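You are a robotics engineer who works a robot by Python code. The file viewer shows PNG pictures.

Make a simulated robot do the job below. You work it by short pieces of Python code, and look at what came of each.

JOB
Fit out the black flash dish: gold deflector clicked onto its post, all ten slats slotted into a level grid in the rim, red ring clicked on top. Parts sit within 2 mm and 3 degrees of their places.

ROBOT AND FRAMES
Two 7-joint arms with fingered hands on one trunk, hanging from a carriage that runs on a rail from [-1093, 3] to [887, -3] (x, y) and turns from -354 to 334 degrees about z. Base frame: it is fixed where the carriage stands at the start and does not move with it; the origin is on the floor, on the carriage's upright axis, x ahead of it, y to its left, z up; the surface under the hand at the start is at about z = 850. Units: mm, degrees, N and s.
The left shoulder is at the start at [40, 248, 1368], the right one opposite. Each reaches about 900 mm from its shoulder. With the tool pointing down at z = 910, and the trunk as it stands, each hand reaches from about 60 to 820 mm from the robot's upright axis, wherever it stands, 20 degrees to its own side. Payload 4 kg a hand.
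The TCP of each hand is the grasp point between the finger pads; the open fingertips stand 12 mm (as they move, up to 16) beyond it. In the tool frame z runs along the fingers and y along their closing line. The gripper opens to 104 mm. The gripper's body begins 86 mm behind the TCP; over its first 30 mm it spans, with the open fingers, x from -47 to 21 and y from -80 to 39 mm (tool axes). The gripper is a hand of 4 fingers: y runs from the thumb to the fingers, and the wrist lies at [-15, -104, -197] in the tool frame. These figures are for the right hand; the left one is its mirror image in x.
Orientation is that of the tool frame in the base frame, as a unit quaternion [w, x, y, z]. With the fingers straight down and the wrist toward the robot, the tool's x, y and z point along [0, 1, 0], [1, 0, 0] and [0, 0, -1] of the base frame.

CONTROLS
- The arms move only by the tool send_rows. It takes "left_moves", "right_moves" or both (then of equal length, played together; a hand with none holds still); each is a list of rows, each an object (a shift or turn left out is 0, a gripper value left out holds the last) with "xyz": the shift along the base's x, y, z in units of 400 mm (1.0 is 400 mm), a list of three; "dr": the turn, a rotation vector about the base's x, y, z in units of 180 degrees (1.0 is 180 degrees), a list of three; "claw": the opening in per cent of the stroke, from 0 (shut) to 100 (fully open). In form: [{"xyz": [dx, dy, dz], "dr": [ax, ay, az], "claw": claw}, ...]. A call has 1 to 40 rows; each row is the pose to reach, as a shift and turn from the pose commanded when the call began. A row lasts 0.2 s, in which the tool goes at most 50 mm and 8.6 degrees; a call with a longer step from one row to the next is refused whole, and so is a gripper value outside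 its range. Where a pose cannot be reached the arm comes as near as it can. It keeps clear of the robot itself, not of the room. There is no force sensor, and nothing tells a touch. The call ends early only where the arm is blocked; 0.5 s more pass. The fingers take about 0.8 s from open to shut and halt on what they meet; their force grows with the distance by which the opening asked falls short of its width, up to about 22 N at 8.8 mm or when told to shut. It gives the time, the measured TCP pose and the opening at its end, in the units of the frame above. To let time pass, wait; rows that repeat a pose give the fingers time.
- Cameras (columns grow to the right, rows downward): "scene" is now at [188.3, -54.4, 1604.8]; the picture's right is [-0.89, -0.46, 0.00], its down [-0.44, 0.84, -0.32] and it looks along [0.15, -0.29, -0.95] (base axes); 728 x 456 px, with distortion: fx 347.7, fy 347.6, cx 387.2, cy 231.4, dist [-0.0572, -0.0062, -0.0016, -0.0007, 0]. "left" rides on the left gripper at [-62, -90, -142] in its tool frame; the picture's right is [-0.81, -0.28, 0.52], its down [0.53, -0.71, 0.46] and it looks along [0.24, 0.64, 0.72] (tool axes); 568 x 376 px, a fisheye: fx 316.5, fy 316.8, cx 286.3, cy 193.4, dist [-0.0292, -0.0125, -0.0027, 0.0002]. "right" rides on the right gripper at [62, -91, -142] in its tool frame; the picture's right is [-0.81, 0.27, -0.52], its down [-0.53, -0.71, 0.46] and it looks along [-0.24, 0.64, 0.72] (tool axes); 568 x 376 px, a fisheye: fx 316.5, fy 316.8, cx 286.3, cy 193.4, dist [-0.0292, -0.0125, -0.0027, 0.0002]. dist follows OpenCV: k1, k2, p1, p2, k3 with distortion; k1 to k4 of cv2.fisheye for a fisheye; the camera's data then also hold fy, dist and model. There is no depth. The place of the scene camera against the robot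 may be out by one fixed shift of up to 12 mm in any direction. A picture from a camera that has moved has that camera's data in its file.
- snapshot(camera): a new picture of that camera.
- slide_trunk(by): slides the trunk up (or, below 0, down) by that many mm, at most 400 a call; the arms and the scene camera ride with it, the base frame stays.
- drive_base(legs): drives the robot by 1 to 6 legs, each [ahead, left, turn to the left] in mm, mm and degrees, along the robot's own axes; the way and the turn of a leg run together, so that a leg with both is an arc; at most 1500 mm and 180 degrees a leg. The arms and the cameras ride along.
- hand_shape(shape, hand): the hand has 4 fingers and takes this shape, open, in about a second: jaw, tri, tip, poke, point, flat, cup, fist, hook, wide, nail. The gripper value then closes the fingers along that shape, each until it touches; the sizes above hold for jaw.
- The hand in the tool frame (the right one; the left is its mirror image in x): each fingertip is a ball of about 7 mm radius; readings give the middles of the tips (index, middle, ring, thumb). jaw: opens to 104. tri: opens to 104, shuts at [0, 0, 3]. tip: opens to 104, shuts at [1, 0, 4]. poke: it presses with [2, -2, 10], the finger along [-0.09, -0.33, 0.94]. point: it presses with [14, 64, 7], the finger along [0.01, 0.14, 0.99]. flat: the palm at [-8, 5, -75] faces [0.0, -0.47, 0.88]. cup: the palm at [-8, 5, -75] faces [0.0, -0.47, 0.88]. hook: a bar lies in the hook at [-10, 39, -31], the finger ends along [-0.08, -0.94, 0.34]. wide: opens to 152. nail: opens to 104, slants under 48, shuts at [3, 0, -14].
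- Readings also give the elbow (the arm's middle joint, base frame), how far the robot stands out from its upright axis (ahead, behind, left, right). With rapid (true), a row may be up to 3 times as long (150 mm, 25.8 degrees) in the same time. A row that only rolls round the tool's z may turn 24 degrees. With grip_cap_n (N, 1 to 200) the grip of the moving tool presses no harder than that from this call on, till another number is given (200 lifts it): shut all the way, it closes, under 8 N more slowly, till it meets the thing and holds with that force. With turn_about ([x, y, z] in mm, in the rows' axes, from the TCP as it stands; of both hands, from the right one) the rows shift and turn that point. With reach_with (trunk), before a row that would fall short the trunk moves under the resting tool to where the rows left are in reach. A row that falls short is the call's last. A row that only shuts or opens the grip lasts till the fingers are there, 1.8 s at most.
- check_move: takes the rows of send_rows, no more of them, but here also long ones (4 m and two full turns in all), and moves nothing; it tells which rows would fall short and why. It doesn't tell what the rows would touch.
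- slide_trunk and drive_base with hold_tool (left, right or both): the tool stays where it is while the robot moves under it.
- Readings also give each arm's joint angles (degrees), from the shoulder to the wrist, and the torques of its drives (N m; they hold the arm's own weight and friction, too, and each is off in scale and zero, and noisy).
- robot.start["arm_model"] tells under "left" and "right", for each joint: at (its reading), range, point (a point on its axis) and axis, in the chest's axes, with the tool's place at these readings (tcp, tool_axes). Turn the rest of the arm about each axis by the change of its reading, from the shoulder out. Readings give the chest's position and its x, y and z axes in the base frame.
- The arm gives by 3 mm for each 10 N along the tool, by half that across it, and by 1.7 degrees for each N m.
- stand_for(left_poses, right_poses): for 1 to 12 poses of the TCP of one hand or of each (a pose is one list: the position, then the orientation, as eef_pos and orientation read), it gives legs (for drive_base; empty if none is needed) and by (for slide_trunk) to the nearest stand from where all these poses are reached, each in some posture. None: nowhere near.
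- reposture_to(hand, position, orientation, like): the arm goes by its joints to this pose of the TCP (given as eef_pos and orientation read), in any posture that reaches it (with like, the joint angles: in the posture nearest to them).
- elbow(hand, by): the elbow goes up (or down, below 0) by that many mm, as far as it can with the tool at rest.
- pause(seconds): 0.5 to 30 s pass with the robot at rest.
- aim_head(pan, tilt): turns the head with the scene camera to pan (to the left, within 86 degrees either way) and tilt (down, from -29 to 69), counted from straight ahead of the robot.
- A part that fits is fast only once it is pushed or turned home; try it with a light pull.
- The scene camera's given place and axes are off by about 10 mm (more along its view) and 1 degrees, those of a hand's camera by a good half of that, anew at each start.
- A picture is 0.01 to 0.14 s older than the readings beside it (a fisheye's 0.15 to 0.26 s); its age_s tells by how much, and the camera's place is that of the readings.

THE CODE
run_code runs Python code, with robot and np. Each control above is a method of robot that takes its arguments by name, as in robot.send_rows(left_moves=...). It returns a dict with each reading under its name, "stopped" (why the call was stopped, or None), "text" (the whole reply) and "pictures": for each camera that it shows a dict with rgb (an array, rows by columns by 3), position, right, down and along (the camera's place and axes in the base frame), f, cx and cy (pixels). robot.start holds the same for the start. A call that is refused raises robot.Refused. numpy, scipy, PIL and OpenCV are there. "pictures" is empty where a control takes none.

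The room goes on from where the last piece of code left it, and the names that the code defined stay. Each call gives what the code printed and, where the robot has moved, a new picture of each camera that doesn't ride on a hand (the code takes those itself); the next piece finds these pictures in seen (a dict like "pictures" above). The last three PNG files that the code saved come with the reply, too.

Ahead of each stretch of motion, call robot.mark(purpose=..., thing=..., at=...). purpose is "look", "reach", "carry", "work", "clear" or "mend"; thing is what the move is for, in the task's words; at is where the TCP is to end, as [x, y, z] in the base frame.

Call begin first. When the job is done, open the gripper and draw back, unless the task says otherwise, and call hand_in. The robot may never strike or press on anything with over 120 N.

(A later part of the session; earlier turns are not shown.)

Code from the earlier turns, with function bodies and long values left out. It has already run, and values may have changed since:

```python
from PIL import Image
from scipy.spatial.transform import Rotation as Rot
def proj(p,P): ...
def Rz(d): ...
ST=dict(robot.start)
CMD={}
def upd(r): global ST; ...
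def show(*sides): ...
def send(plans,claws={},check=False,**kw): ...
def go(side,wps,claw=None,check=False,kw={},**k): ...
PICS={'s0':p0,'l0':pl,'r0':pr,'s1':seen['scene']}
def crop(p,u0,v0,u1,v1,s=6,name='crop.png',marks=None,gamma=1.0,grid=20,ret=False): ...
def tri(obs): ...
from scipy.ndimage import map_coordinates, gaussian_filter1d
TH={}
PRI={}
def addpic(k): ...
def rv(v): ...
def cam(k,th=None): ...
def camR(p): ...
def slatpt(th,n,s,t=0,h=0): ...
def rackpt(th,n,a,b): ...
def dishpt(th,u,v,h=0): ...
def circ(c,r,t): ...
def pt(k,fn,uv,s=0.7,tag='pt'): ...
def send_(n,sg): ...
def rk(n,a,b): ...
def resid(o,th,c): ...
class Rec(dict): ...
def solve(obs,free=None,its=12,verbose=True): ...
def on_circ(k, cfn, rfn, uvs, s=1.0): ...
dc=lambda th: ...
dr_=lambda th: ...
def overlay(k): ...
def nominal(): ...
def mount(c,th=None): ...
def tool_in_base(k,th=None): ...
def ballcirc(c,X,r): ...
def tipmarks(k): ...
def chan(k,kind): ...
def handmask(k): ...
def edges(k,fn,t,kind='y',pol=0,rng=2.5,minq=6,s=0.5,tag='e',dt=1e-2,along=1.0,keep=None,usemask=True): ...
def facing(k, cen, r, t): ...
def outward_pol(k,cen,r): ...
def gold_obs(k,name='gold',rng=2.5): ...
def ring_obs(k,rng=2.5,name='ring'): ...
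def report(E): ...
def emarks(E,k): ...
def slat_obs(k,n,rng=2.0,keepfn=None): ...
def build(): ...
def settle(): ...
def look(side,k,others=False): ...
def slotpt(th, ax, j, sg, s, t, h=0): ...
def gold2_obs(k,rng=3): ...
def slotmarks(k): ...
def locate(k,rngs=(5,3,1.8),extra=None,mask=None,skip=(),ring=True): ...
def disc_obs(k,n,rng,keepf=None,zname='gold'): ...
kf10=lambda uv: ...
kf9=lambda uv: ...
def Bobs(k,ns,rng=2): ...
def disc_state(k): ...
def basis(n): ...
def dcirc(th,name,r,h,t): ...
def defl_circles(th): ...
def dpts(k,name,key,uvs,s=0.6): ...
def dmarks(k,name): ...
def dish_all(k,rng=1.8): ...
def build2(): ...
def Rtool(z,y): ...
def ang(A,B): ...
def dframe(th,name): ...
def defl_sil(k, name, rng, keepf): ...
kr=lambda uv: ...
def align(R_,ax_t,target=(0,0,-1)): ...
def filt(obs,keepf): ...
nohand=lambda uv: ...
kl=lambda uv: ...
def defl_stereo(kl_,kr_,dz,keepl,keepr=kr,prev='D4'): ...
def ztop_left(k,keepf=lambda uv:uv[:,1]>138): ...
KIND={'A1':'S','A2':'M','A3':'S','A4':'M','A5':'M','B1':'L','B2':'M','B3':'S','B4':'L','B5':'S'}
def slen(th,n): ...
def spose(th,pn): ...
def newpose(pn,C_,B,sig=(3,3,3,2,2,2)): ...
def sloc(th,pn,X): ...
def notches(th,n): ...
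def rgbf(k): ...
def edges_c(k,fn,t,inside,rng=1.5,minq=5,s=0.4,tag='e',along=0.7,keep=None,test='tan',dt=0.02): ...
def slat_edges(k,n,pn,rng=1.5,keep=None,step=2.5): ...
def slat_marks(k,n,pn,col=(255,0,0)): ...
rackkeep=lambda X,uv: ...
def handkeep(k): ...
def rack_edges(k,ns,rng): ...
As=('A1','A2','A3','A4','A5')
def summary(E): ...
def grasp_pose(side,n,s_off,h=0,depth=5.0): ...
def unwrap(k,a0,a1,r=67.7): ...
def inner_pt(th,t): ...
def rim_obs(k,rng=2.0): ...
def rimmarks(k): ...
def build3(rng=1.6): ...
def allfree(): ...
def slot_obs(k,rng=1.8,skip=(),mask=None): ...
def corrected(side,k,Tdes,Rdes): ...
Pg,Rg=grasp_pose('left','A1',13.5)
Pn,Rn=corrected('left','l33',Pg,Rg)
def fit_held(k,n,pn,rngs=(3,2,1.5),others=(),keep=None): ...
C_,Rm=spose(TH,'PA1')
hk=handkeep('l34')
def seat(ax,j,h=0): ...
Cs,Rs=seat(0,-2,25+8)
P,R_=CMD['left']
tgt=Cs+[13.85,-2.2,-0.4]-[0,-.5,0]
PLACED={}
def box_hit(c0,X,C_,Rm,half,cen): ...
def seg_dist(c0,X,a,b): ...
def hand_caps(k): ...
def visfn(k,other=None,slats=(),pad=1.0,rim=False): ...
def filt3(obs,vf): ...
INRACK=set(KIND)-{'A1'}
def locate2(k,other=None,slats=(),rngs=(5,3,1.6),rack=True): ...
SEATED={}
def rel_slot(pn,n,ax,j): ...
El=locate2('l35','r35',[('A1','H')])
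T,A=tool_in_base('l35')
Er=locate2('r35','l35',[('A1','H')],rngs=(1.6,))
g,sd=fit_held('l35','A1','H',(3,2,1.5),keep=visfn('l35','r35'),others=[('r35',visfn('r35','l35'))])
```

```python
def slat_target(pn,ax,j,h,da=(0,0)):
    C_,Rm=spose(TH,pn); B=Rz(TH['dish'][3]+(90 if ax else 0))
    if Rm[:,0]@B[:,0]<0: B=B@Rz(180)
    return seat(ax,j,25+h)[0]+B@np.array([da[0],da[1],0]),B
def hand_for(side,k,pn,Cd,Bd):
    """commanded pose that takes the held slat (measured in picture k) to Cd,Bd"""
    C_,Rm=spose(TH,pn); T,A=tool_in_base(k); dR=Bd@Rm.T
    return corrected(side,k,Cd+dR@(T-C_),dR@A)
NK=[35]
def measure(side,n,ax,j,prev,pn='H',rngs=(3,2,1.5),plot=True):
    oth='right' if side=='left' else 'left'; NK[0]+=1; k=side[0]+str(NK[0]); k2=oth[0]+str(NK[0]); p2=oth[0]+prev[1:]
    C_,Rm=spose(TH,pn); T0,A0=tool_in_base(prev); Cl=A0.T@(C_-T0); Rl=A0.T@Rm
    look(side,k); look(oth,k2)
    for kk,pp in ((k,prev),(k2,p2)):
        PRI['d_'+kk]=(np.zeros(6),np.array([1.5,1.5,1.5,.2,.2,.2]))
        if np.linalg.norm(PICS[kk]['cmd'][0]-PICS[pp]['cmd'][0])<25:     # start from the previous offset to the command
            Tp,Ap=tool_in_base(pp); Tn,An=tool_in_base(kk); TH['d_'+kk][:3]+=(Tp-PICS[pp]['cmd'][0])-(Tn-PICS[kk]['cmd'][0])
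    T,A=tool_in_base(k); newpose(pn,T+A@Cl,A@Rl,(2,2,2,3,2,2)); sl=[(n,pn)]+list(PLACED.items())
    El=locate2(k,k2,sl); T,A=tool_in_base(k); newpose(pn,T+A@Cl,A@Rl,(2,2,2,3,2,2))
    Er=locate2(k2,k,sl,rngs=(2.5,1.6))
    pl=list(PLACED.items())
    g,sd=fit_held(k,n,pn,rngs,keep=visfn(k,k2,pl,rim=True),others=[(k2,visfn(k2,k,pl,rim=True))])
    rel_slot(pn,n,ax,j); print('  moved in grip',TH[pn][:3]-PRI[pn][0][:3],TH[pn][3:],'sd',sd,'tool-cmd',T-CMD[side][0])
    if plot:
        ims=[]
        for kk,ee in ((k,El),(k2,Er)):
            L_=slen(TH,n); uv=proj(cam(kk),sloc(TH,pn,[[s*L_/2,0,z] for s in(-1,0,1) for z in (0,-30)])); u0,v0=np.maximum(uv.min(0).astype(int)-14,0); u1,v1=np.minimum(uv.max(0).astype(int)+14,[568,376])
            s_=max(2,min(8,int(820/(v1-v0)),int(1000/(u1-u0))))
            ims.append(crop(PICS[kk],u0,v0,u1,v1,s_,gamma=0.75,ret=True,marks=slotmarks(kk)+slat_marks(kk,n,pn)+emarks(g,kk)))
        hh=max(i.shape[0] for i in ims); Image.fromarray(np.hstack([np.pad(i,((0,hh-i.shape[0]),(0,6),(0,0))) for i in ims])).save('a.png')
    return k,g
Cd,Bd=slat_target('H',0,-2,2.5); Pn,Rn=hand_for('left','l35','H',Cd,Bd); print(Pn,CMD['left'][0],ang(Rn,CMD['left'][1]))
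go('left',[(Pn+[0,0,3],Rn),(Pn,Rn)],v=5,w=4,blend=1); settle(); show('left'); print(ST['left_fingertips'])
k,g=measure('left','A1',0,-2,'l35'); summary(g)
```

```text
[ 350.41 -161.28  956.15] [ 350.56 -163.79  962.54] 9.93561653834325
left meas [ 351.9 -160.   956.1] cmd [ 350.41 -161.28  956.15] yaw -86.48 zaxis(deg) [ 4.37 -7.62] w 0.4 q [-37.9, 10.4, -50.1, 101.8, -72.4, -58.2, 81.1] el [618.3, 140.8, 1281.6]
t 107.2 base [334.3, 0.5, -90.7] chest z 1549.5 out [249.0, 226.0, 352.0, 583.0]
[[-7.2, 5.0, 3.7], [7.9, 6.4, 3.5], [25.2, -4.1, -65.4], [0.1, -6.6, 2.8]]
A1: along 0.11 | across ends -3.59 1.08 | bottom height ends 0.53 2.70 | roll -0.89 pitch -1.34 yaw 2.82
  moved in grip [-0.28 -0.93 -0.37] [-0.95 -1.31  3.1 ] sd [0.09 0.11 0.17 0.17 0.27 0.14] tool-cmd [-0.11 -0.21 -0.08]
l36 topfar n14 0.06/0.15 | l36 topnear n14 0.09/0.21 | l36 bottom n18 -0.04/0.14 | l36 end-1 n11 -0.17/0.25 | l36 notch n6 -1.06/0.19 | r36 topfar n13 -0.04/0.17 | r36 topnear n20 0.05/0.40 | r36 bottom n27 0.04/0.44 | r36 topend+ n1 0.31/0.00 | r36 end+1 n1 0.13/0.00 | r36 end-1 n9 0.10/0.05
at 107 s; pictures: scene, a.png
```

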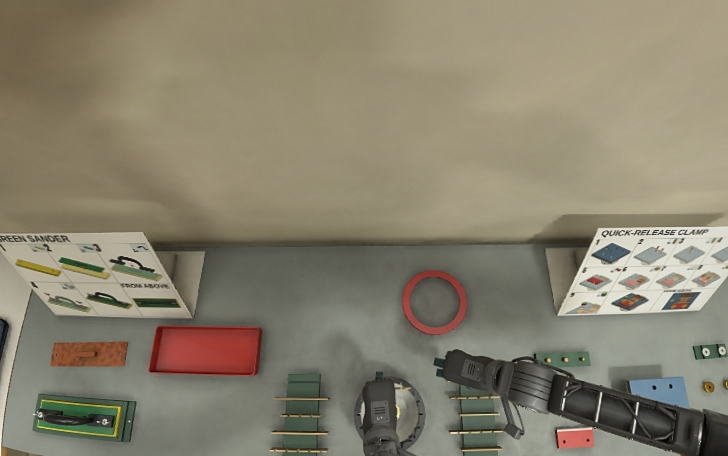

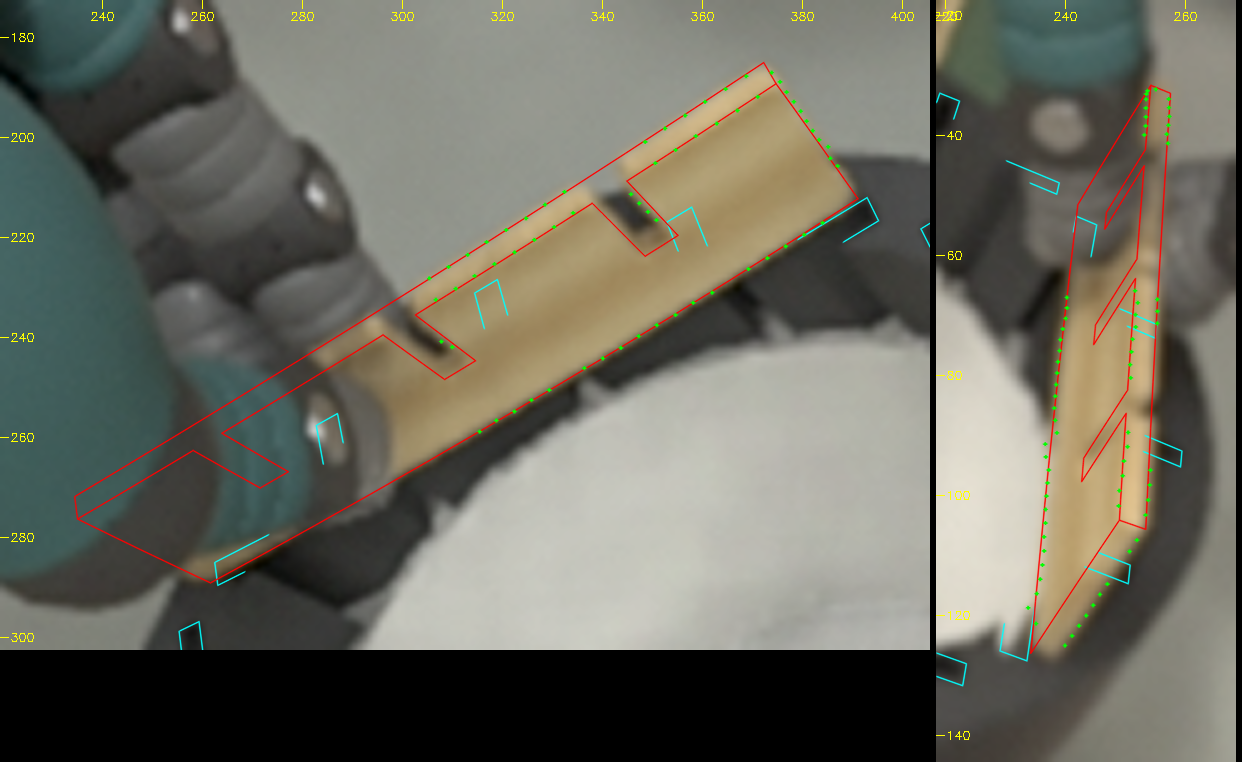

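```python
upd(robot.pause(seconds=1.0)); print(ST['left_fingertips'],ST['left_grip_width'])
k,g=measure('left','A1',0,-2,'l36')
ims=[crop(PICS[kk],230,150,410,300,4,gamma=0.7,ret=True) for kk in ('l34','l35','l36',k)]
Image.fromarray(np.vstack([np.hstack(ims[:2]),np.hstack(ims[2:])])).save('b.png')
```

```text
[[-8.5, 5.2, 5.2], [10.2, 5.9, 4.3], [25.2, -4.1, -65.4], [0.1, -6.6, 2.8]] 0.4
A1: along 0.60 | across ends -3.84 1.45 | bottom height ends 0.49 2.54 | roll -0.80 pitch -1.27 yaw 3.20
  moved in grip [ 0.42 -0.13 -0.03] [0.09 0.09 0.41] sd [0.09 0.11 0.17 0.18 0.25 0.13] tool-cmd [-0.   -0.07 -0.14]
at 108 s; pictures: scene, a.png, b.png
```

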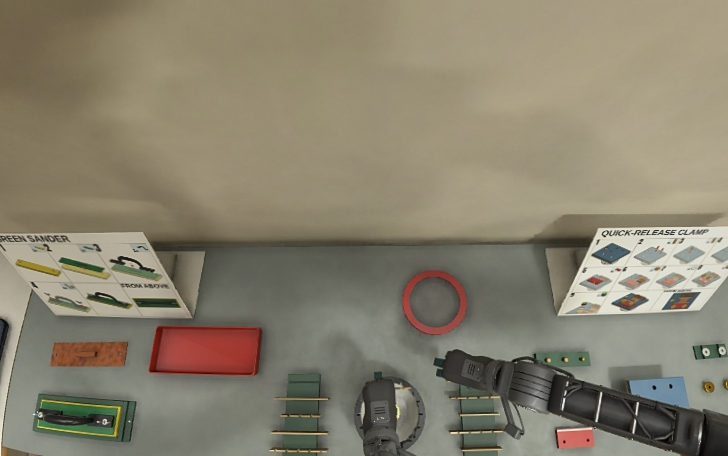

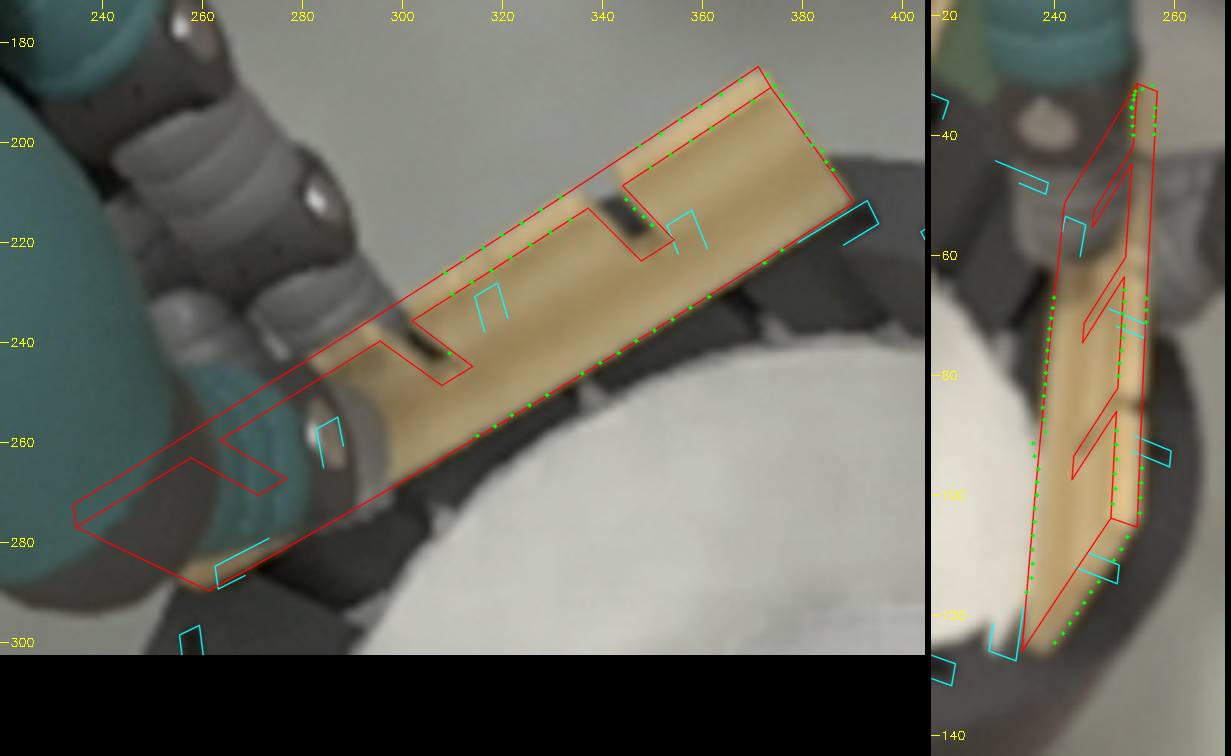

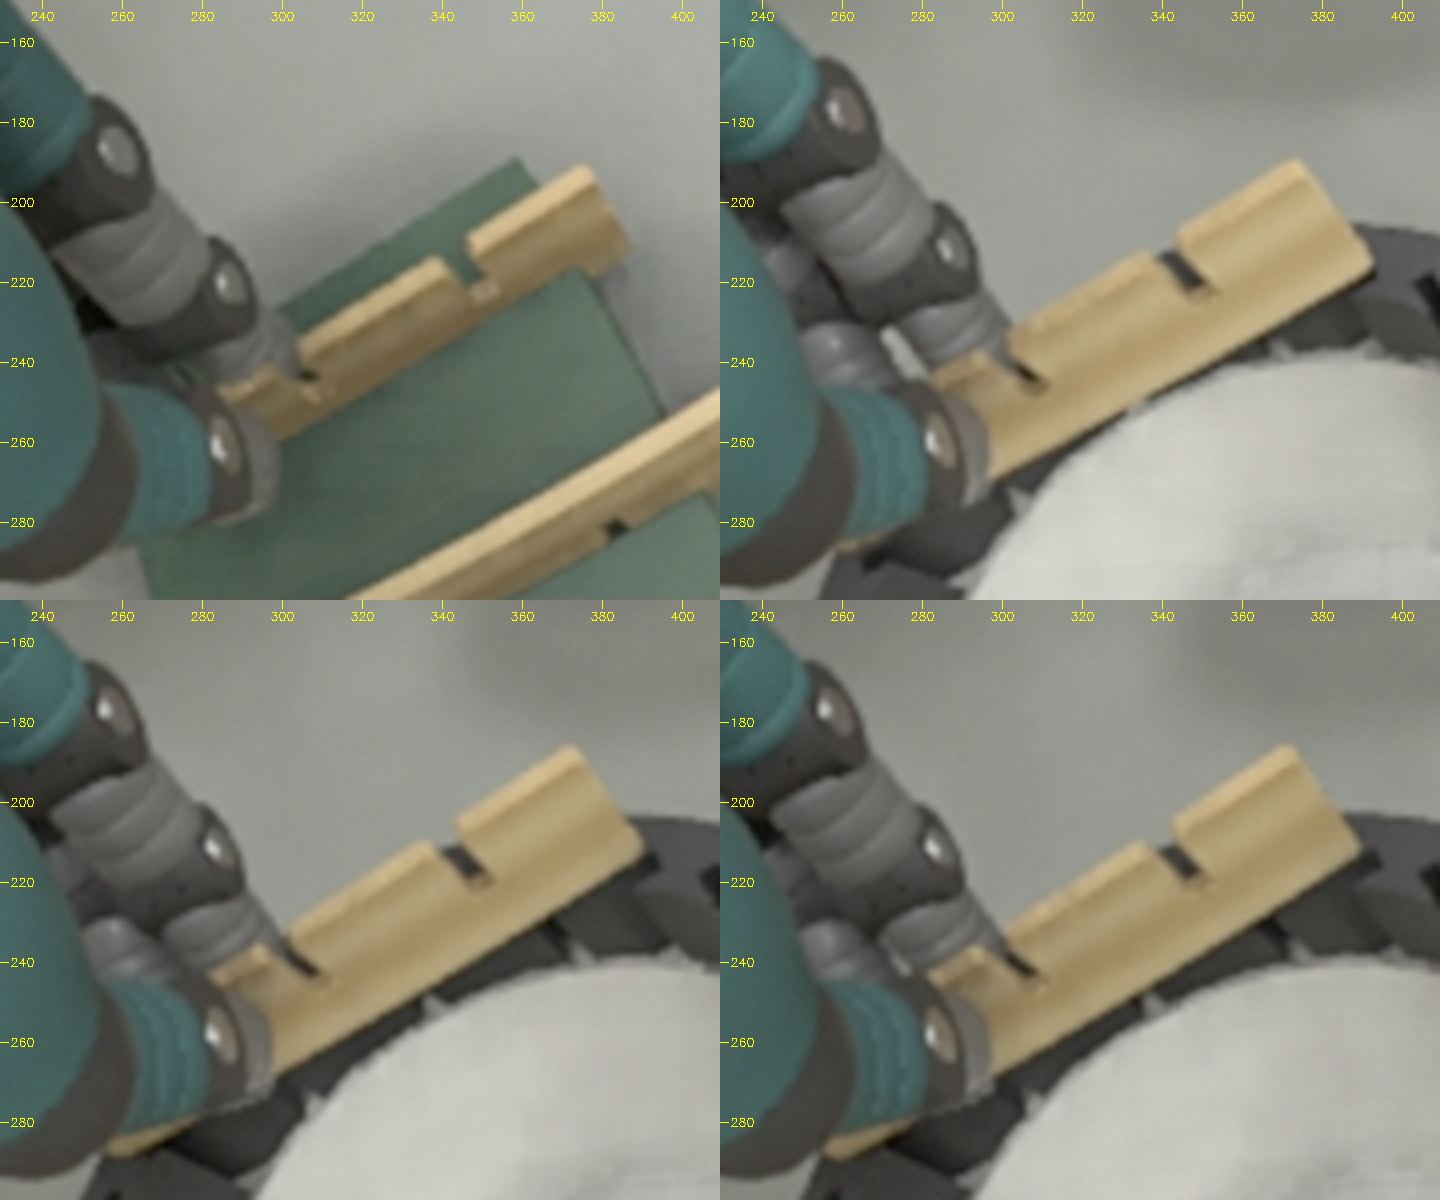

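```python
Cd,Bd=slat_target('H',0,-2,3.0); Pn,Rn=hand_for('left',k,'H',Cd,Bd)
P,R_=CMD['left']
send({'left':[(P+[0,0,2],R_),(Pn,Rn)]}); settle(); print(ST['left_fingertips'])
k,g=measure('left','A1',0,-2,k)
for i in range(3):
    settle(); print(ST['left_fingertips']); k,g=measure('left','A1',0,-2,k)
```

```text
[[-8.9, 5.5, 3.8], [10.2, 5.9, 4.3], [25.2, -4.1, -65.4], [-0.6, -6.8, 1.9]]
A1: along 0.23 | across ends 2.21 -0.39 | bottom height ends 1.93 3.56 | roll 0.53 pitch -1.00 yaw -1.57
  moved in grip [-0.39  0.47 -0.53] [ 0.46 -1.09 -1.78] sd [0.08 0.09 0.16 0.17 0.25 0.11] tool-cmd [0.18 0.2  0.1 ]
[[-8.9, 5.5, 3.8], [10.2, 5.9, 4.3], [25.2, -4.1, -65.4], [-0.6, -6.8, 1.9]]
A1: along 0.17 | across ends 2.18 -0.12 | bottom height ends 1.88 3.89 | roll 0.47 pitch -1.22 yaw -1.39
  moved in grip [-0.03  0.17  0.2 ] [-0.05 -0.2   0.15] sd [0.08 0.09 0.16 0.17 0.24 0.11] tool-cmd [0.06 0.19 0.04]
[[-8.9, 5.5, 3.8], [10.2, 5.9, 4.3], [25.2, -4.1, -65.4], [-0.6, -6.8, 1.9]]
A1: along 0.16 | across ends 2.18 -0.21 | bottom height ends 1.90 3.89 | roll 0.51 pitch -1.21 yaw -1.44
  moved in grip [-0.   -0.05 -0.03] [ 0.05  0.01 -0.05] sd [0.08 0.1  0.18 0.17 0.27 0.13] tool-cmd [0.04 0.16 0.08]
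[[-7.6, 4.9, 3.9], [10.2, 5.9, 4.3], [25.2, -4.1, -65.4], [-0.6, -6.8, 1.9]]
A1: along 0.15 | across ends 2.68 -0.19 | bottom height ends 2.30 4.15 | roll 0.45 pitch -1.13 yaw -1.73
  moved in grip [-0.    0.27  0.3 ] [-0.09  0.06 -0.29] sd [0.08 0.09 0.16 0.17 0.25 0.12] tool-cmd [0.08 0.18 0.1 ]
at 111 s; pictures: scene, a.png
```

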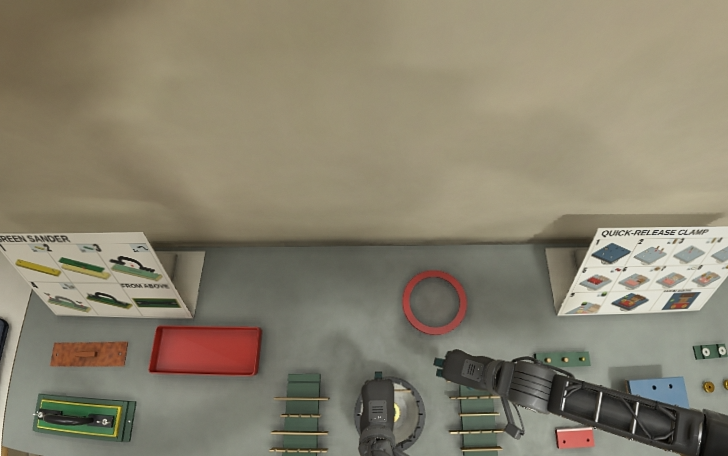

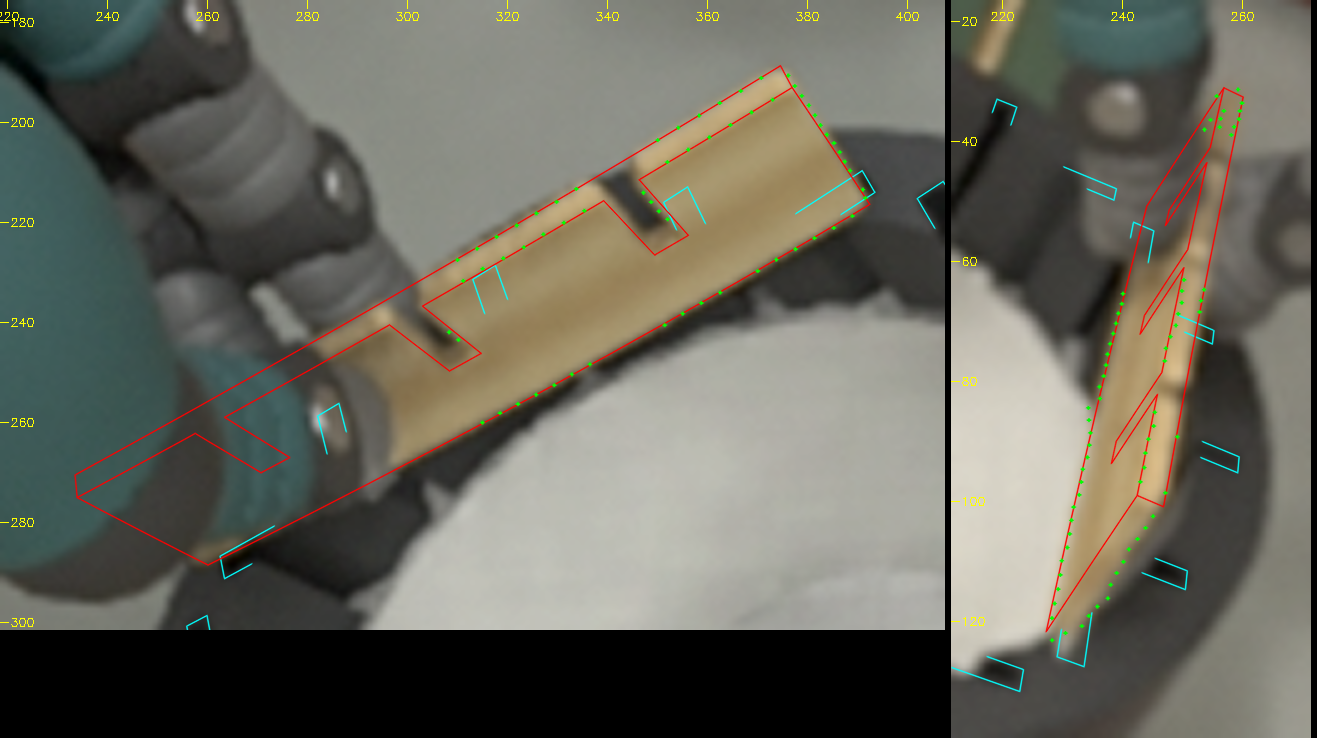

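```python
Cd,Bd=slat_target('H',0,-2,1.5); Pn,Rn=hand_for('left',k,'H',Cd,Bd)
send({'left':[(Pn+[0,0,1],Rn),(Pn,Rn)]}); settle(); print(ST['left_fingertips'])
k,g=measure('left','A1',0,-2,k)
```

```text
[[-7.6, 4.9, 3.9], [10.2, 5.9, 4.3], [25.2, -4.1, -65.4], [-0.6, -6.8, 1.9]]
A1: along 0.43 | across ends 0.37 -0.90 | bottom height ends 0.88 1.04 | roll 0.08 pitch -0.10 yaw -0.77
  moved in grip [ 0.15  0.02 -0.33] [ 0.15  0.08 -0.55] sd [0.08 0.1  0.16 0.17 0.24 0.12] tool-cmd [ 0.32 -0.2  -0.07]
at 112 s; pictures: scene, a.png
```

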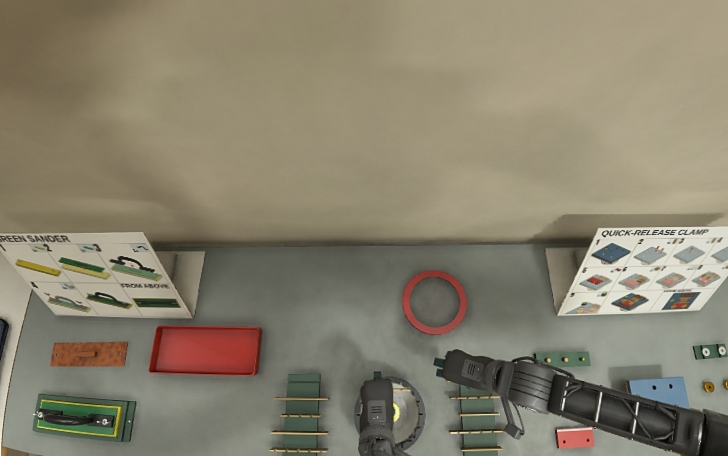

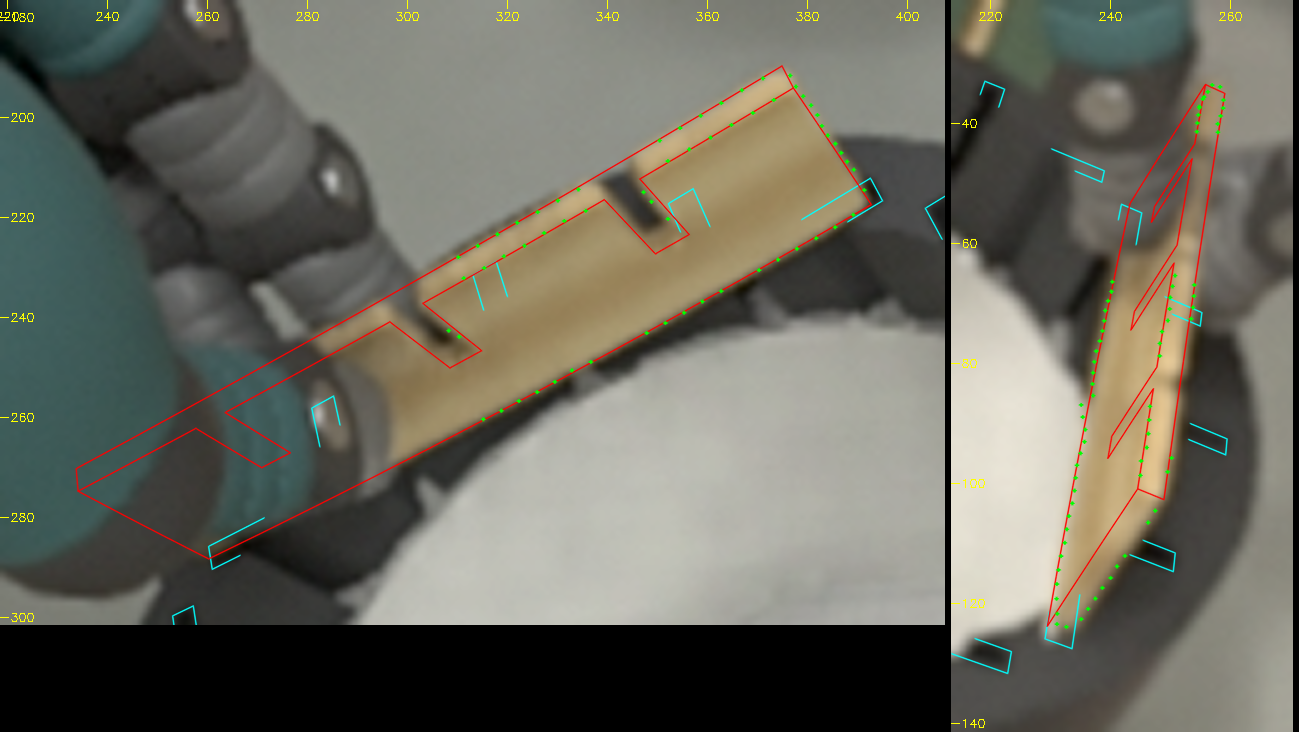

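```python
GAM={'left':1.0,'right':1.0}
def lin(prof,k):
    g=GAM[PICS[k]['cam']]
    if g==1: return prof
    p=np.maximum(prof,1)/255; n=p.shape[1]; mid=p[:,n//2-15:n//2+16].mean(1,keepdims=True)
    if p.ndim==3: mid=mid.mean(2,keepdims=True)
    return p**g*255/g*mid**(1-g)
import inspect
def edges(k,fn,t,kind='y',pol=0,rng=2.5,minq=6,s=0.5,tag='e',dt=1e-2,along=1.0,keep=None,usemask=True):
    c=cam(k); t=np.asarray(t,float); uv=proj(c,fn(TH,t)); tg=proj(c,fn(TH,t+dt))-uv; tg/=np.linalg.norm(tg,axis=1)[:,None]+1e-12; n=np.c_[-tg[:,1],tg[:,0]]
    p=PICS[k]
    if 'sp_'+kind not in p:
        from scipy.ndimage import spline_filter
        p['sp_'+kind]=spline_filter(chan(k,kind).astype(float),3,mode='nearest')
    img=p['sp_'+kind]; H,W=img.shape; o=np.arange(-rng-1.5,rng+1.51,0.1); prof=0
    for a in (-along,0,along):
        q=uv[:,None]+n[:,None]*o[None,:,None]+a*tg[:,None]; prof=prof+map_coordinates(img,[q[...,1],q[...,0]],order=3,mode='nearest',prefilter=False)/3
    if kind in 'yr': prof=lin(prof,k)
    g=gaussian_filter1d(prof,4,axis=1,order=1)*10; g=np.abs(g) if pol==0 else g*pol
    gi=g[:,15:-15]; j=gi.argmax(1); i=np.arange(len(j)); q=gi[i,j]; off=o[15:-15][j]
    jj=np.clip(j,1,gi.shape[1]-2); den=gi[i,jj-1]-2*gi[i,jj]+gi[i,jj+1]; off=off+0.05*(gi[i,jj-1]-gi[i,jj+1])/np.where(den<-1e-9,den,-1e9)
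    ok=(q>minq)&(j>0)&(j<gi.shape[1]-1)&(uv[:,0]>3)&(uv[:,0]<W-4)&(uv[:,1]>3)&(uv[:,1]<H-4)
    if usemask: ok&=handmask(k)[np.clip(uv[:,1].round().astype(int),0,H-1),np.clip(uv[:,0].round().astype(int),0,W-1)]==0
    if keep is not None: ok&=keep
    if ok.sum()==0: return []
    tt=t[ok]; return [(k,(lambda th:fn(th,tt)),(uv+n*off[:,None])[ok],n[ok],s,tag)]
def edges_c(k,fn,t,inside,rng=1.5,minq=5,s=0.4,tag='e',along=0.7,keep=None,test='tan',dt=0.02):
    c=cam(k); t=np.asarray(t,float)
    if len(t)==0: return []
    X=fn(TH,t); uv=proj(c,X); tg=proj(c,fn(TH,t+dt))-uv; tg/=np.linalg.norm(tg,axis=1)[:,None]+1e-12; n=np.c_[-tg[:,1],tg[:,0]]
    n*=-np.sign((n*(proj(c,X+inside*.1)-uv)).sum(1))[:,None]
    o=np.arange(-rng-1.5,rng+1.51,0.1); prof=0
    for a in (-along,0,along):
        q=uv[:,None]+n[:,None]*o[None,:,None]+a*tg[:,None]
        prof=prof+np.stack([map_coordinates(ch,[q[...,1],q[...,0]],order=3,mode='nearest',prefilter=False) for ch in rgbf(k)],-1)/3
    G=gaussian_filter1d(lin(prof,k),3,axis=1,order=1)*10; g=np.linalg.norm(G,axis=2)/np.sqrt(3)
    if test=='bright': g=np.maximum(-G.mean(2),0)
    gi=g[:,15:-15]; oo=o[15:-15]; pk=np.zeros_like(gi,bool); pk[:,1:-1]=(gi[:,1:-1]>=gi[:,:-2])&(gi[:,1:-1]>gi[:,2:])
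    sc=np.where(pk,gi*np.exp(-0.5*(oo/rng)**2),0); j=sc.argmax(1); i=np.arange(len(j)); q=gi[i,j]; off=oo[j]
    jj=np.clip(j,1,gi.shape[1]-2); den=gi[i,jj-1]-2*gi[i,jj]+gi[i,jj+1]; off=off+0.05*(gi[i,jj-1]-gi[i,jj+1])/np.where(den<-1e-9,den,-1e9)
    ok=(sc.max(1)>0)&(q>minq)&(uv[:,0]>3)&(uv[:,0]<564)&(uv[:,1]>3)&(uv[:,1]<372)
    ci=prof[i,j]; co=prof[i,j+30]; tan=lambda c_:(c_[:,0]-c_[:,2])/(c_.sum(1)/3+12)
    ok&=tan(ci)>0.24
    if test=='tan': ok&=tan(co)<tan(ci)-0.08
    if test=='bright': ok&=tan(co)>0.2
    if keep is not None: ok&=keep(X,uv)
    if ok.sum()==0: return []
    tt=t[ok]; return [(k,(lambda th:fn(th,tt)),(uv+n*off[:,None])[ok],n[ok],s,tag)]
k2='r'+k[1:]; SAVE={n:v.copy() for n,v in TH.items()}
for gm in (1.0,1.4,1.8,2.2):
    GAM.update(left=gm,right=gm); out=[]
    for kk in ('l7','l11','l15','r27','r33'):
        e=dish_all(kk,1.6); solve(e,free=['d_'+kk,'slot','dg2'],verbose=False,its=3)
        r_=np.concatenate([resid(o,TH,cam(kk))*o[4] for o in e if o[5][:4]=='slot']); r2=np.concatenate([resid(o,TH,cam(kk))*o[4] for o in e if o[5][:4] in('rimo','rimc','rimi')])
        out.append('%s slot %.3f w %.2f rim %.3f'%(kk,np.median(np.abs(r_)),TH['slot'][0],np.median(np.abs(r2))))
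        for n in ('slot','dg2','d_'+kk): TH[n]=SAVE[n].copy()
    g=slat_edges(k2,'A1','H',1.5,keep=visfn(k2,k,[],rim=True)); b=np.concatenate([resid(o,TH,cam(k2))*o[4] for o in g if o[5]=='bottom'])
    print(gm,' | '.join(out),'\n    bottom',np.round(b,1))
```

```text
1.0 l7 slot 0.157 w 3.53 rim 0.070 | l11 slot 0.195 w 3.58 rim 0.114 | l15 slot 0.138 w 3.50 rim 0.082 | r27 slot 0.158 w 3.45 rim 0.082 | r33 slot 0.225 w 3.50 rim 0.147 
    bottom [ 1.3  0.7  0.3  0.2  0.2  0.4  0.3  0.3  0.4  0.4  0.2  0.   0.2  0.5  0.3 -0.5 -1.2  0.5 -0.  -0.3 -0.5 -0.5 -0.2 -0.1 -0.2 -0.4 -0.2  0.  -0.2]
1.4 l7 slot 0.109 w 3.69 rim 0.082 | l11 slot 0.110 w 3.73 rim 0.096 | l15 slot 0.107 w 3.70 rim 0.074 | r27 slot 0.116 w 3.64 rim 0.095 | r33 slot 0.169 w 3.61 rim 0.098 
    bottom [ 1.2  0.6  0.2  0.1  0.1  0.3  0.2  0.2  0.3  0.3  0.1 -0.1  0.1  0.4  0.2 -0.6 -1.3  0.5  0.1 -0.1 -0.3 -0.3  0.   0.1  0.  -0.1 -0.   0.2  0.1]
1.8 l7 slot 0.098 w 3.81 rim 0.123 | l11 slot 0.087 w 3.84 rim 0.086 | l15 slot 0.104 w 3.84 rim 0.090 | r27 slot 0.098 w 3.78 rim 0.109 | r33 slot 0.108 w 3.74 rim 0.077 
    bottom [ 1.2  0.4  0.2  0.   0.   0.3  0.2  0.1  0.2  0.2  0.  -0.1  0.   0.4  0.1 -0.7 -1.3  0.6  0.2  0.1 -0.1 -0.1  0.1  0.2  0.3  0.2]
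2.2 l7 slot 0.111 w 3.90 rim 0.156 | l11 slot 0.097 w 3.92 rim 0.125 | l15 slot 0.117 w 3.95 rim 0.110 | r27 slot 0.099 w 3.89 rim 0.124 | r33 slot 0.131 w 3.84 rim 0.093 
    bottom [ 1.2  0.3  0.1 -0.  -0.1  0.2  0.1  0.   0.1  0.1 -0.  -0.2 -0.   0.3  0.  -0.8 -1.4  0.6  0.3  0.2  0.1  0.1  0.3  0.4  0.5  0.4]
at 112 s; pictures: none, as the robot has not moved
```

```python
GAM.update(left=1.9,right=1.9)
for it in range(2):
    E=build3(1.6); solve(E,free=allfree(),verbose=(['dish','dg','dg2','slot','sd','sl','m_left','m_right','ring','rt']) if it==1 else False,its=4)
summary([o for o in E if o[0] in('r33','l11')])
def remeasure(k,n,ax,j,pn='H'):
    k2={'l':'r','r':'l'}[k[0]]+k[1:]; sl=[(n,pn)]+list(PLACED.items()); pl=list(PLACED.items())
    El=locate2(k,k2,sl,rngs=(2,1.6)); Er=locate2(k2,k,sl,rngs=(2,1.6))
    g,sd=fit_held(k,n,pn,(2,1.5),keep=visfn(k,k2,pl,rim=True),others=[(k2,visfn(k2,k,pl,rim=True))]); rel_slot(pn,n,ax,j); return g
g=remeasure(k,'A1',0,-2); summary(g)
```

```text
dg [78.6  67.72 26.89 73.  ] +- [   0.13    0.11    0.04 1000.  ]
dg2 [79.66  1.11 78.66] +- [0.13 0.08 0.13]
dish [ 336.98 -108.27  929.94   -0.33] +- [0.43 0.41 0.11 0.08]
m_left [ 0.18  0.92  3.3  -0.48  0.82  0.44] +- [0.48 0.48 0.51 0.06 0.06 0.07]
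m_right [ 1.31 -0.03  7.6   0.43 -0.26 -0.24] +- [0.53 0.54 0.65 0.07 0.08 0.08]
ring [ 213.54 -371.98  863.35   85.18   67.11] +- [0.59 0.63 0.25 0.19 0.16]
rt [13.2] +- [0.27]
sd [25.5   2.93  4.12 12.5 ] +- [0.11 0.02 0.13 2.  ]
sl [146.12 134.02  95.16] +- [0.37 0.23 0.18]
slot [ 3.83 73.72 67.72 48.35] +- [0.02 0.12 0.11 0.08]
l11 ringo n18 -0.05/0.09 | l11 ringi n11 -0.00/0.11 | l11 ringb n9 -0.25/0.11 | r33 ringo n11 -0.20/0.23 | r33 ringi n8 -0.15/0.17 | r33 ringb n7 -0.11/0.11 | l11 rimo n13 -0.05/0.14 | l11 rimc n29 0.02/0.15 | l11 rimn n6 -0.11/0.30 | l11 rimi n34 -0.01/0.21 | l11 slo n95 -0.01/0.16 | l11 end n20 0.01/0.33 | r33 rimo n27 -0.06/0.42 | r33 rimc n28 0.06/0.08 | r33 rimn n10 -0.66/0.55 | r33 rimi n34 0.08/0.25 | r33 slo n99 0.04/0.24 | r33 end n36 -0.02/0.21 | l11 topfar n180 0.00/0.10 | l11 topnear n156 -0.01/0.13 | l11 bottom n43 0.02/0.39 | l11 botend+ n7 0.12/0.52 | l11 end+1 n52 -0.06/0.34 | l11 end-1 n30 -0.05/0.14 | l11 notch n27 0.19/0.32 | l11 topend- n4 0.26/0.08 | r33 topfar n96 0.00/0.10 | r33 topnear n76 0.03/0.12 | r33 bottom n28 -0.14/0.18 | r33 topend+ n8 0.75/0.27 | r33 end+1 n29 -0.03/0.18 | r33 notch n16 0.00/0.53
A1: along 0.69 | across ends 0.44 -1.28 | bottom height ends 1.33 1.10 | roll -0.55 pitch 0.14 yaw -1.03
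l42 topfar n13 0.14/0.12 | l42 topnear n13 -0.00/0.15 | l42 bottom n7 0.22/0.14 | l42 end-1 n11 -0.06/0.19 | l42 notch n6 -0.11/0.12 | r42 topfar n8 0.01/0.14 | r42 topnear n20 0.15/0.31 | r42 bottom n27 -0.03/0.35 | r42 topend+ n2 -0.17/0.03 | r42 end+1 n2 0.93/0.08 | r42 botend- n2 1.06/0.17 | r42 end-1 n7 0.06/0.14
at 112 s; pictures: none, as the robot has not moved
```

```python
TH['sd'][0]=25.3
def visfn(k,other=None,slats=(),pad=1.0,rim=False):
    c=cam(k); c0=c['position']; m=handmask(k); caps=hand_caps(other) if other else []
    def f(X,uv=None):
        X=np.atleast_2d(X); uv=proj(c,X) if uv is None else uv
        ok=m[np.clip(uv[:,1].round().astype(int),0,375),np.clip(uv[:,0].round().astype(int),0,567)]==0
        for a,b,r in caps: ok&=seg_dist(c0,X,a,b)>r
        for n,pn in slats:
            C_,Rm=spose(TH,pn); ok&=~box_hit(c0,X,C_,Rm,np.array([slen(TH,n)/2+pad,1.5+pad,12.5+pad]),np.array([0,0,-12.5]))
        if rim:
            zt=TH['dish'][2]; low=X[:,2]<zt-0.1; tt=(zt+.6-c0[2])/(X[:,2]-c0[2]); Q=c0+(X-c0)*tt[:,None]
            ok&=~(low&((np.hypot(*(Q-TH['dish'][:3]).T[:2])>66)|(np.hypot(*(X-TH['dish'][:3]).T[:2])>66)))
        return ok
    return f
g=remeasure(k,'A1',0,-2)
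Cd,Bd=slat_target('H',0,-2,1.5); Pn,Rn=hand_for('left',k,'H',Cd,Bd)
send({'left':[(Pn,Rn),(Pn,Rn),(Pn+[0,0,-1.2],Rn),(Pn+[0,0,-2.4],Rn),(Pn+[0,0,-3.5],Rn)]}); settle(); print(ST['left_fingertips'])
k,g=measure('left','A1',0,-2,k)
```

```text
A1: along 0.70 | across ends 0.48 -1.23 | bottom height ends 1.27 1.04 | roll -0.34 pitch 0.14 yaw -1.03
[[-7.6, 4.9, 3.9], [8.5, 6.2, 3.7], [25.2, -4.1, -65.4], [-0.6, -6.8, 1.9]]
A1: along -0.83 | across ends -0.33 -0.12 | bottom height ends -0.28 -1.73 | roll 0.13 pitch 0.87 yaw 0.12
  moved in grip [0.1  0.33 0.84] [0.48 0.71 0.14] sd [0.08 0.11 0.2  0.22 0.3  0.13] tool-cmd [-0.11 -0.84 -0.03]
at 114 s; pictures: scene, a.png
```

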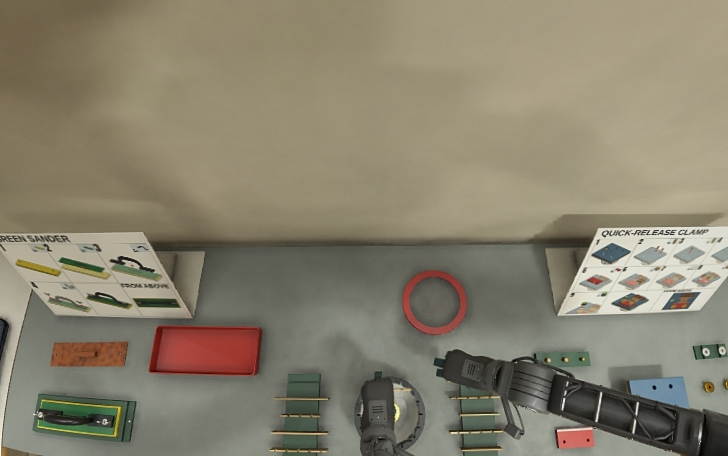

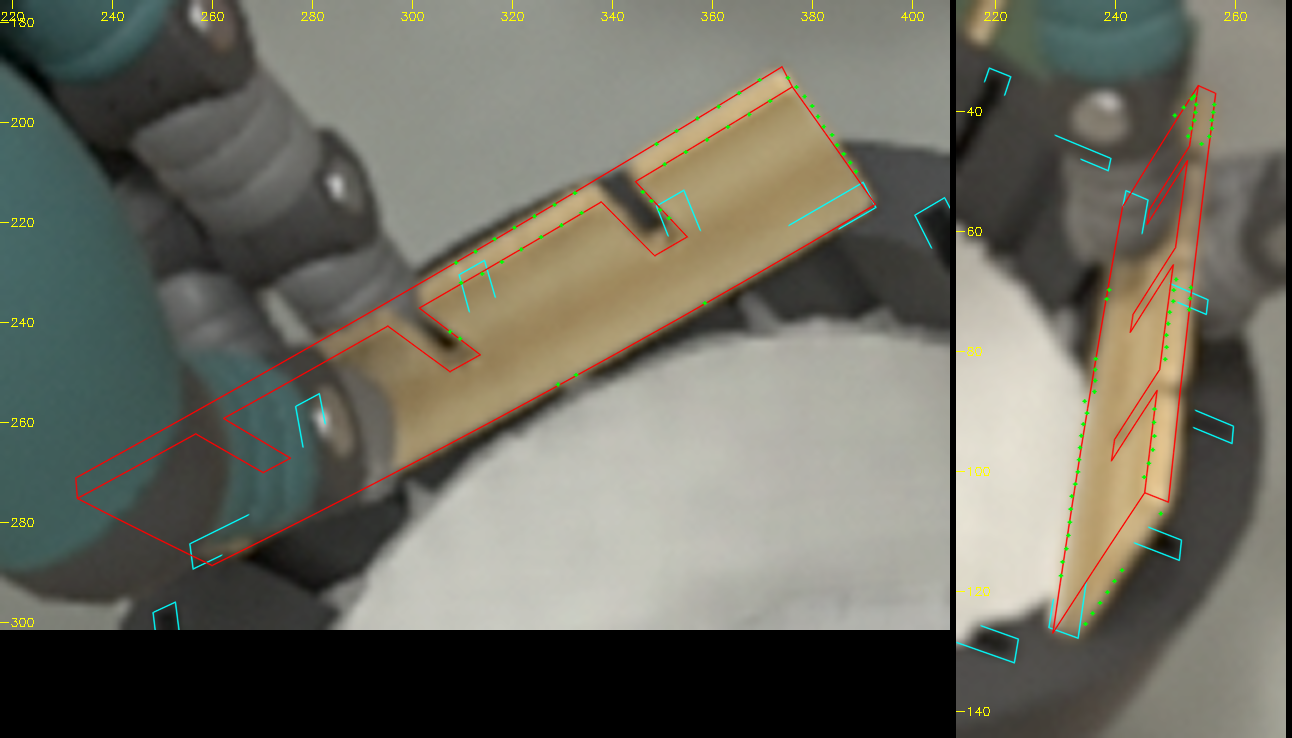

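```python
_src_old=edges_c
def edges_c(k,fn,t,inside,rng=1.5,minq=5,s=0.4,tag='e',along=0.7,keep=None,test='tan',dt=0.02):
    c=cam(k); t=np.asarray(t,float)
    if len(t)==0: return []
    X=fn(TH,t); uv=proj(c,X); tg=proj(c,fn(TH,t+dt))-uv; tg/=np.linalg.norm(tg,axis=1)[:,None]+1e-12; n=np.c_[-tg[:,1],tg[:,0]]
    n*=-np.sign((n*(proj(c,X+inside*.1)-uv)).sum(1))[:,None]
    o=np.arange(-rng-1.5,rng+2.51,0.1); prof=0
    for a in (-along,0,along):
        q=uv[:,None]+n[:,None]*o[None,:,None]+a*tg[:,None]
        prof=prof+np.stack([map_coordinates(ch,[q[...,1],q[...,0]],order=3,mode='nearest',prefilter=False) for ch in rgbf(k)],-1)/3
    G=gaussian_filter1d(lin(prof[:,:-10],k),3,axis=1,order=1)*10; g=np.linalg.norm(G,axis=2)/np.sqrt(3)
    if test=='bright': g=np.maximum(-G.mean(2),0)
    gi=g[:,15:-15]; oo=o[15:-25]; pk=np.zeros_like(gi,bool); pk[:,1:-1]=(gi[:,1:-1]>=gi[:,:-2])&(gi[:,1:-1]>gi[:,2:])
    sc=np.where(pk,gi*np.exp(-0.5*(oo/rng)**2),0); j=sc.argmax(1); i=np.arange(len(j)); q=gi[i,j]; off=oo[j]
    jj=np.clip(j,1,gi.shape[1]-2); den=gi[i,jj-1]-2*gi[i,jj]+gi[i,jj+1]; off=off+0.05*(gi[i,jj-1]-gi[i,jj+1])/np.where(den<-1e-9,den,-1e9)
    ok=(sc.max(1)>0)&(q>minq)&(uv[:,0]>3)&(uv[:,0]<564)&(uv[:,1]>3)&(uv[:,1]<372)
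    ci=prof[i,j]; co=prof[i,j+38]; tan=lambda c_:(c_[:,0]-c_[:,2])/(c_.sum(1)/3+12); ch_=lambda c_:c_[:,0]-c_[:,2]
    ok&=tan(ci)>0.24
    if test=='tan': ok&=ch_(co)<0.55*ch_(ci)
    if test=='bright': ok&=tan(co)>0.2
    if keep is not None: ok&=keep(X,uv)
    if ok.sum()==0: return []
    tt=t[ok]; return [(k,(lambda th:fn(th,tt)),(uv+n*off[:,None])[ok],n[ok],s,tag)]
g=remeasure(k,'A1',0,-2); summary(g)
P,R_=CMD['left']
send({'left':[(P+[.5,.1,0],R_),(P+[1.0,.2,0],R_),(P+[1.0,.2,-1],R_)]}); settle()
k,g=measure('left','A1',0,-2,k)
```

```text
A1: along -0.84 | across ends -0.32 -0.22 | bottom height ends -0.19 -1.69 | roll 0.01 pitch 0.90 yaw 0.06
l43 topfar n13 0.05/0.09 | l43 topnear n13 -0.09/0.15 | l43 bottom n18 0.06/0.09 | l43 end-1 n11 -0.04/0.18 | l43 notch n5 -0.16/0.15 | r43 topfar n19 0.01/0.14 | r43 topnear n20 0.23/0.41 | r43 bottom n26 -0.04/0.27 | r43 end+1 n3 -0.16/0.39 | r43 end-1 n11 0.05/0.10
A1: along 0.16 | across ends 0.42 0.45 | bottom height ends -1.55 -3.12 | roll 0.37 pitch 0.95 yaw 0.01
  moved in grip [-0.14  0.17  0.2 ] [ 0.31 -0.01 -0.02] sd [0.08 0.09 0.16 0.16 0.24 0.11] tool-cmd [ 0.06 -0.67 -0.62]
at 116 s; pictures: scene, a.png
```

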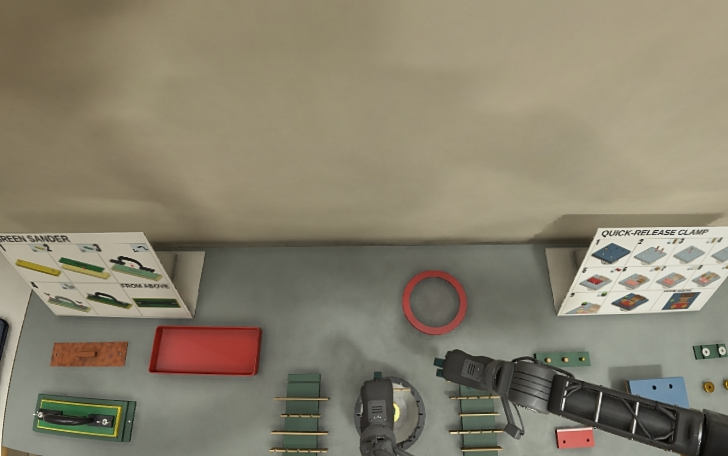

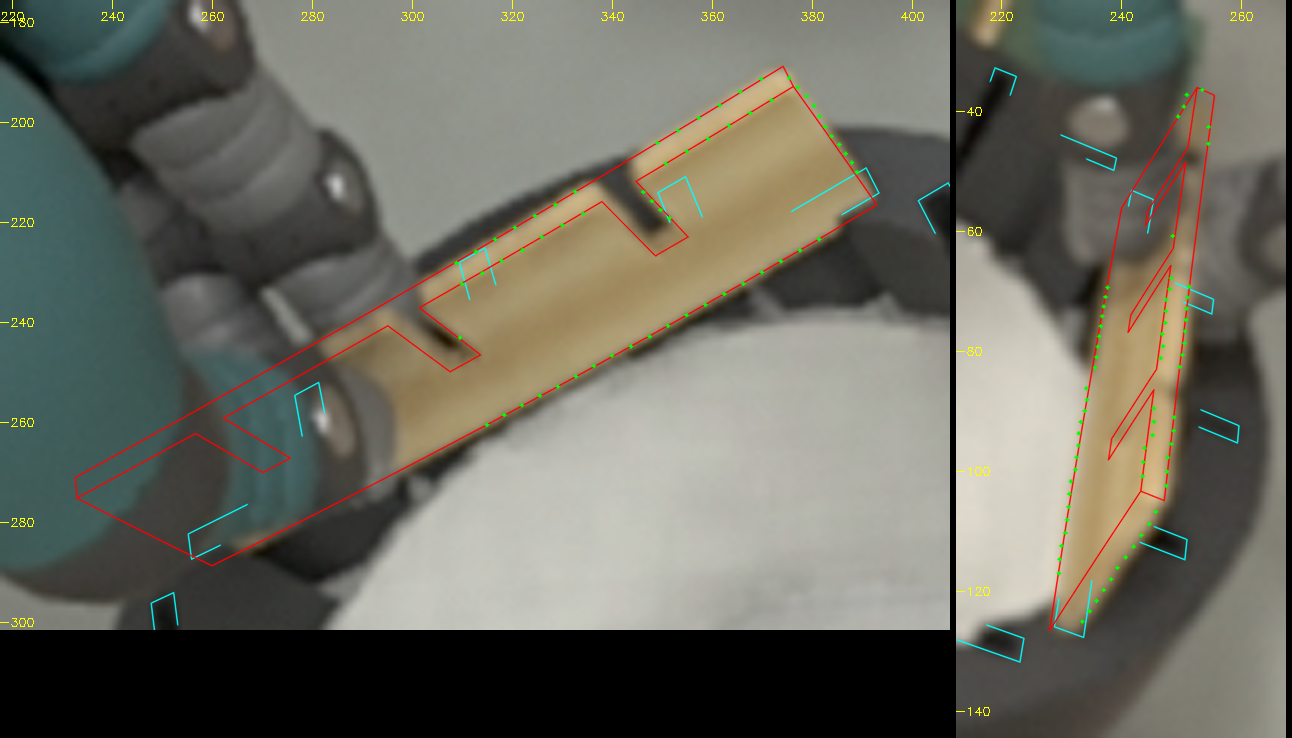

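```python
def tip_low(side,k,Pn,Rn):
    T,A=tool_in_base(k); Pc,Rc_=PICS[k]['cmd']; An=Rn@Rc_.T@A; Tn=T+(Pn-Pc)
    return (Tn+np.array(ST[side+'_fingertips'])[[0,1,3]]@An.T)[:,2].min()-9.0
Cd,Bd=slat_target('H',0,-2,-9); Pn,Rn=hand_for('left',k,'H',Cd,Bd); gap=tip_low('left',k,Pn,Rn)-TH['dish'][2]; print('tip gap',gap)
Pn=Pn+[0,0,1.0-gap]
go('left',[(Pn,Rn)],v=3)
send({'left':[(Pn,Rn)]},{'left':10}); settle(); print(ST['left_fingertips'],ST['left_grip_width'])
NK[0]+=1; k='l%d'%NK[0]; k2='r%d'%NK[0]; look('left',k); look('right',k2)
Cs,Bs_=seat(0,-2); newpose('SA1',Cs,Bs_,(1,.5,8,1,3,.5)); sl=[('A1','SA1')]
locate2(k,k2,sl); locate2(k2,k,sl)
ims=[crop(PICS[k],240,170,440,320,5,gamma=0.7,ret=True,marks=slotmarks(k)+slat_marks(k,'A1','SA1')),crop(PICS[k2],200,20,290,145,6,gamma=0.7,ret=True,marks=slotmarks(k2)+slat_marks(k2,'A1','SA1'))]
Image.fromarray(np.hstack(ims)).save('a.png')
```

```text
tip gap 1.7425607099459057
[[-9.0, 11.9, 3.7], [8.6, 12.1, 4.2], [25.0, -7.4, -54.3], [-0.1, -12.9, 2.7]] 10.8
at 119 s; pictures: scene, a.png
```

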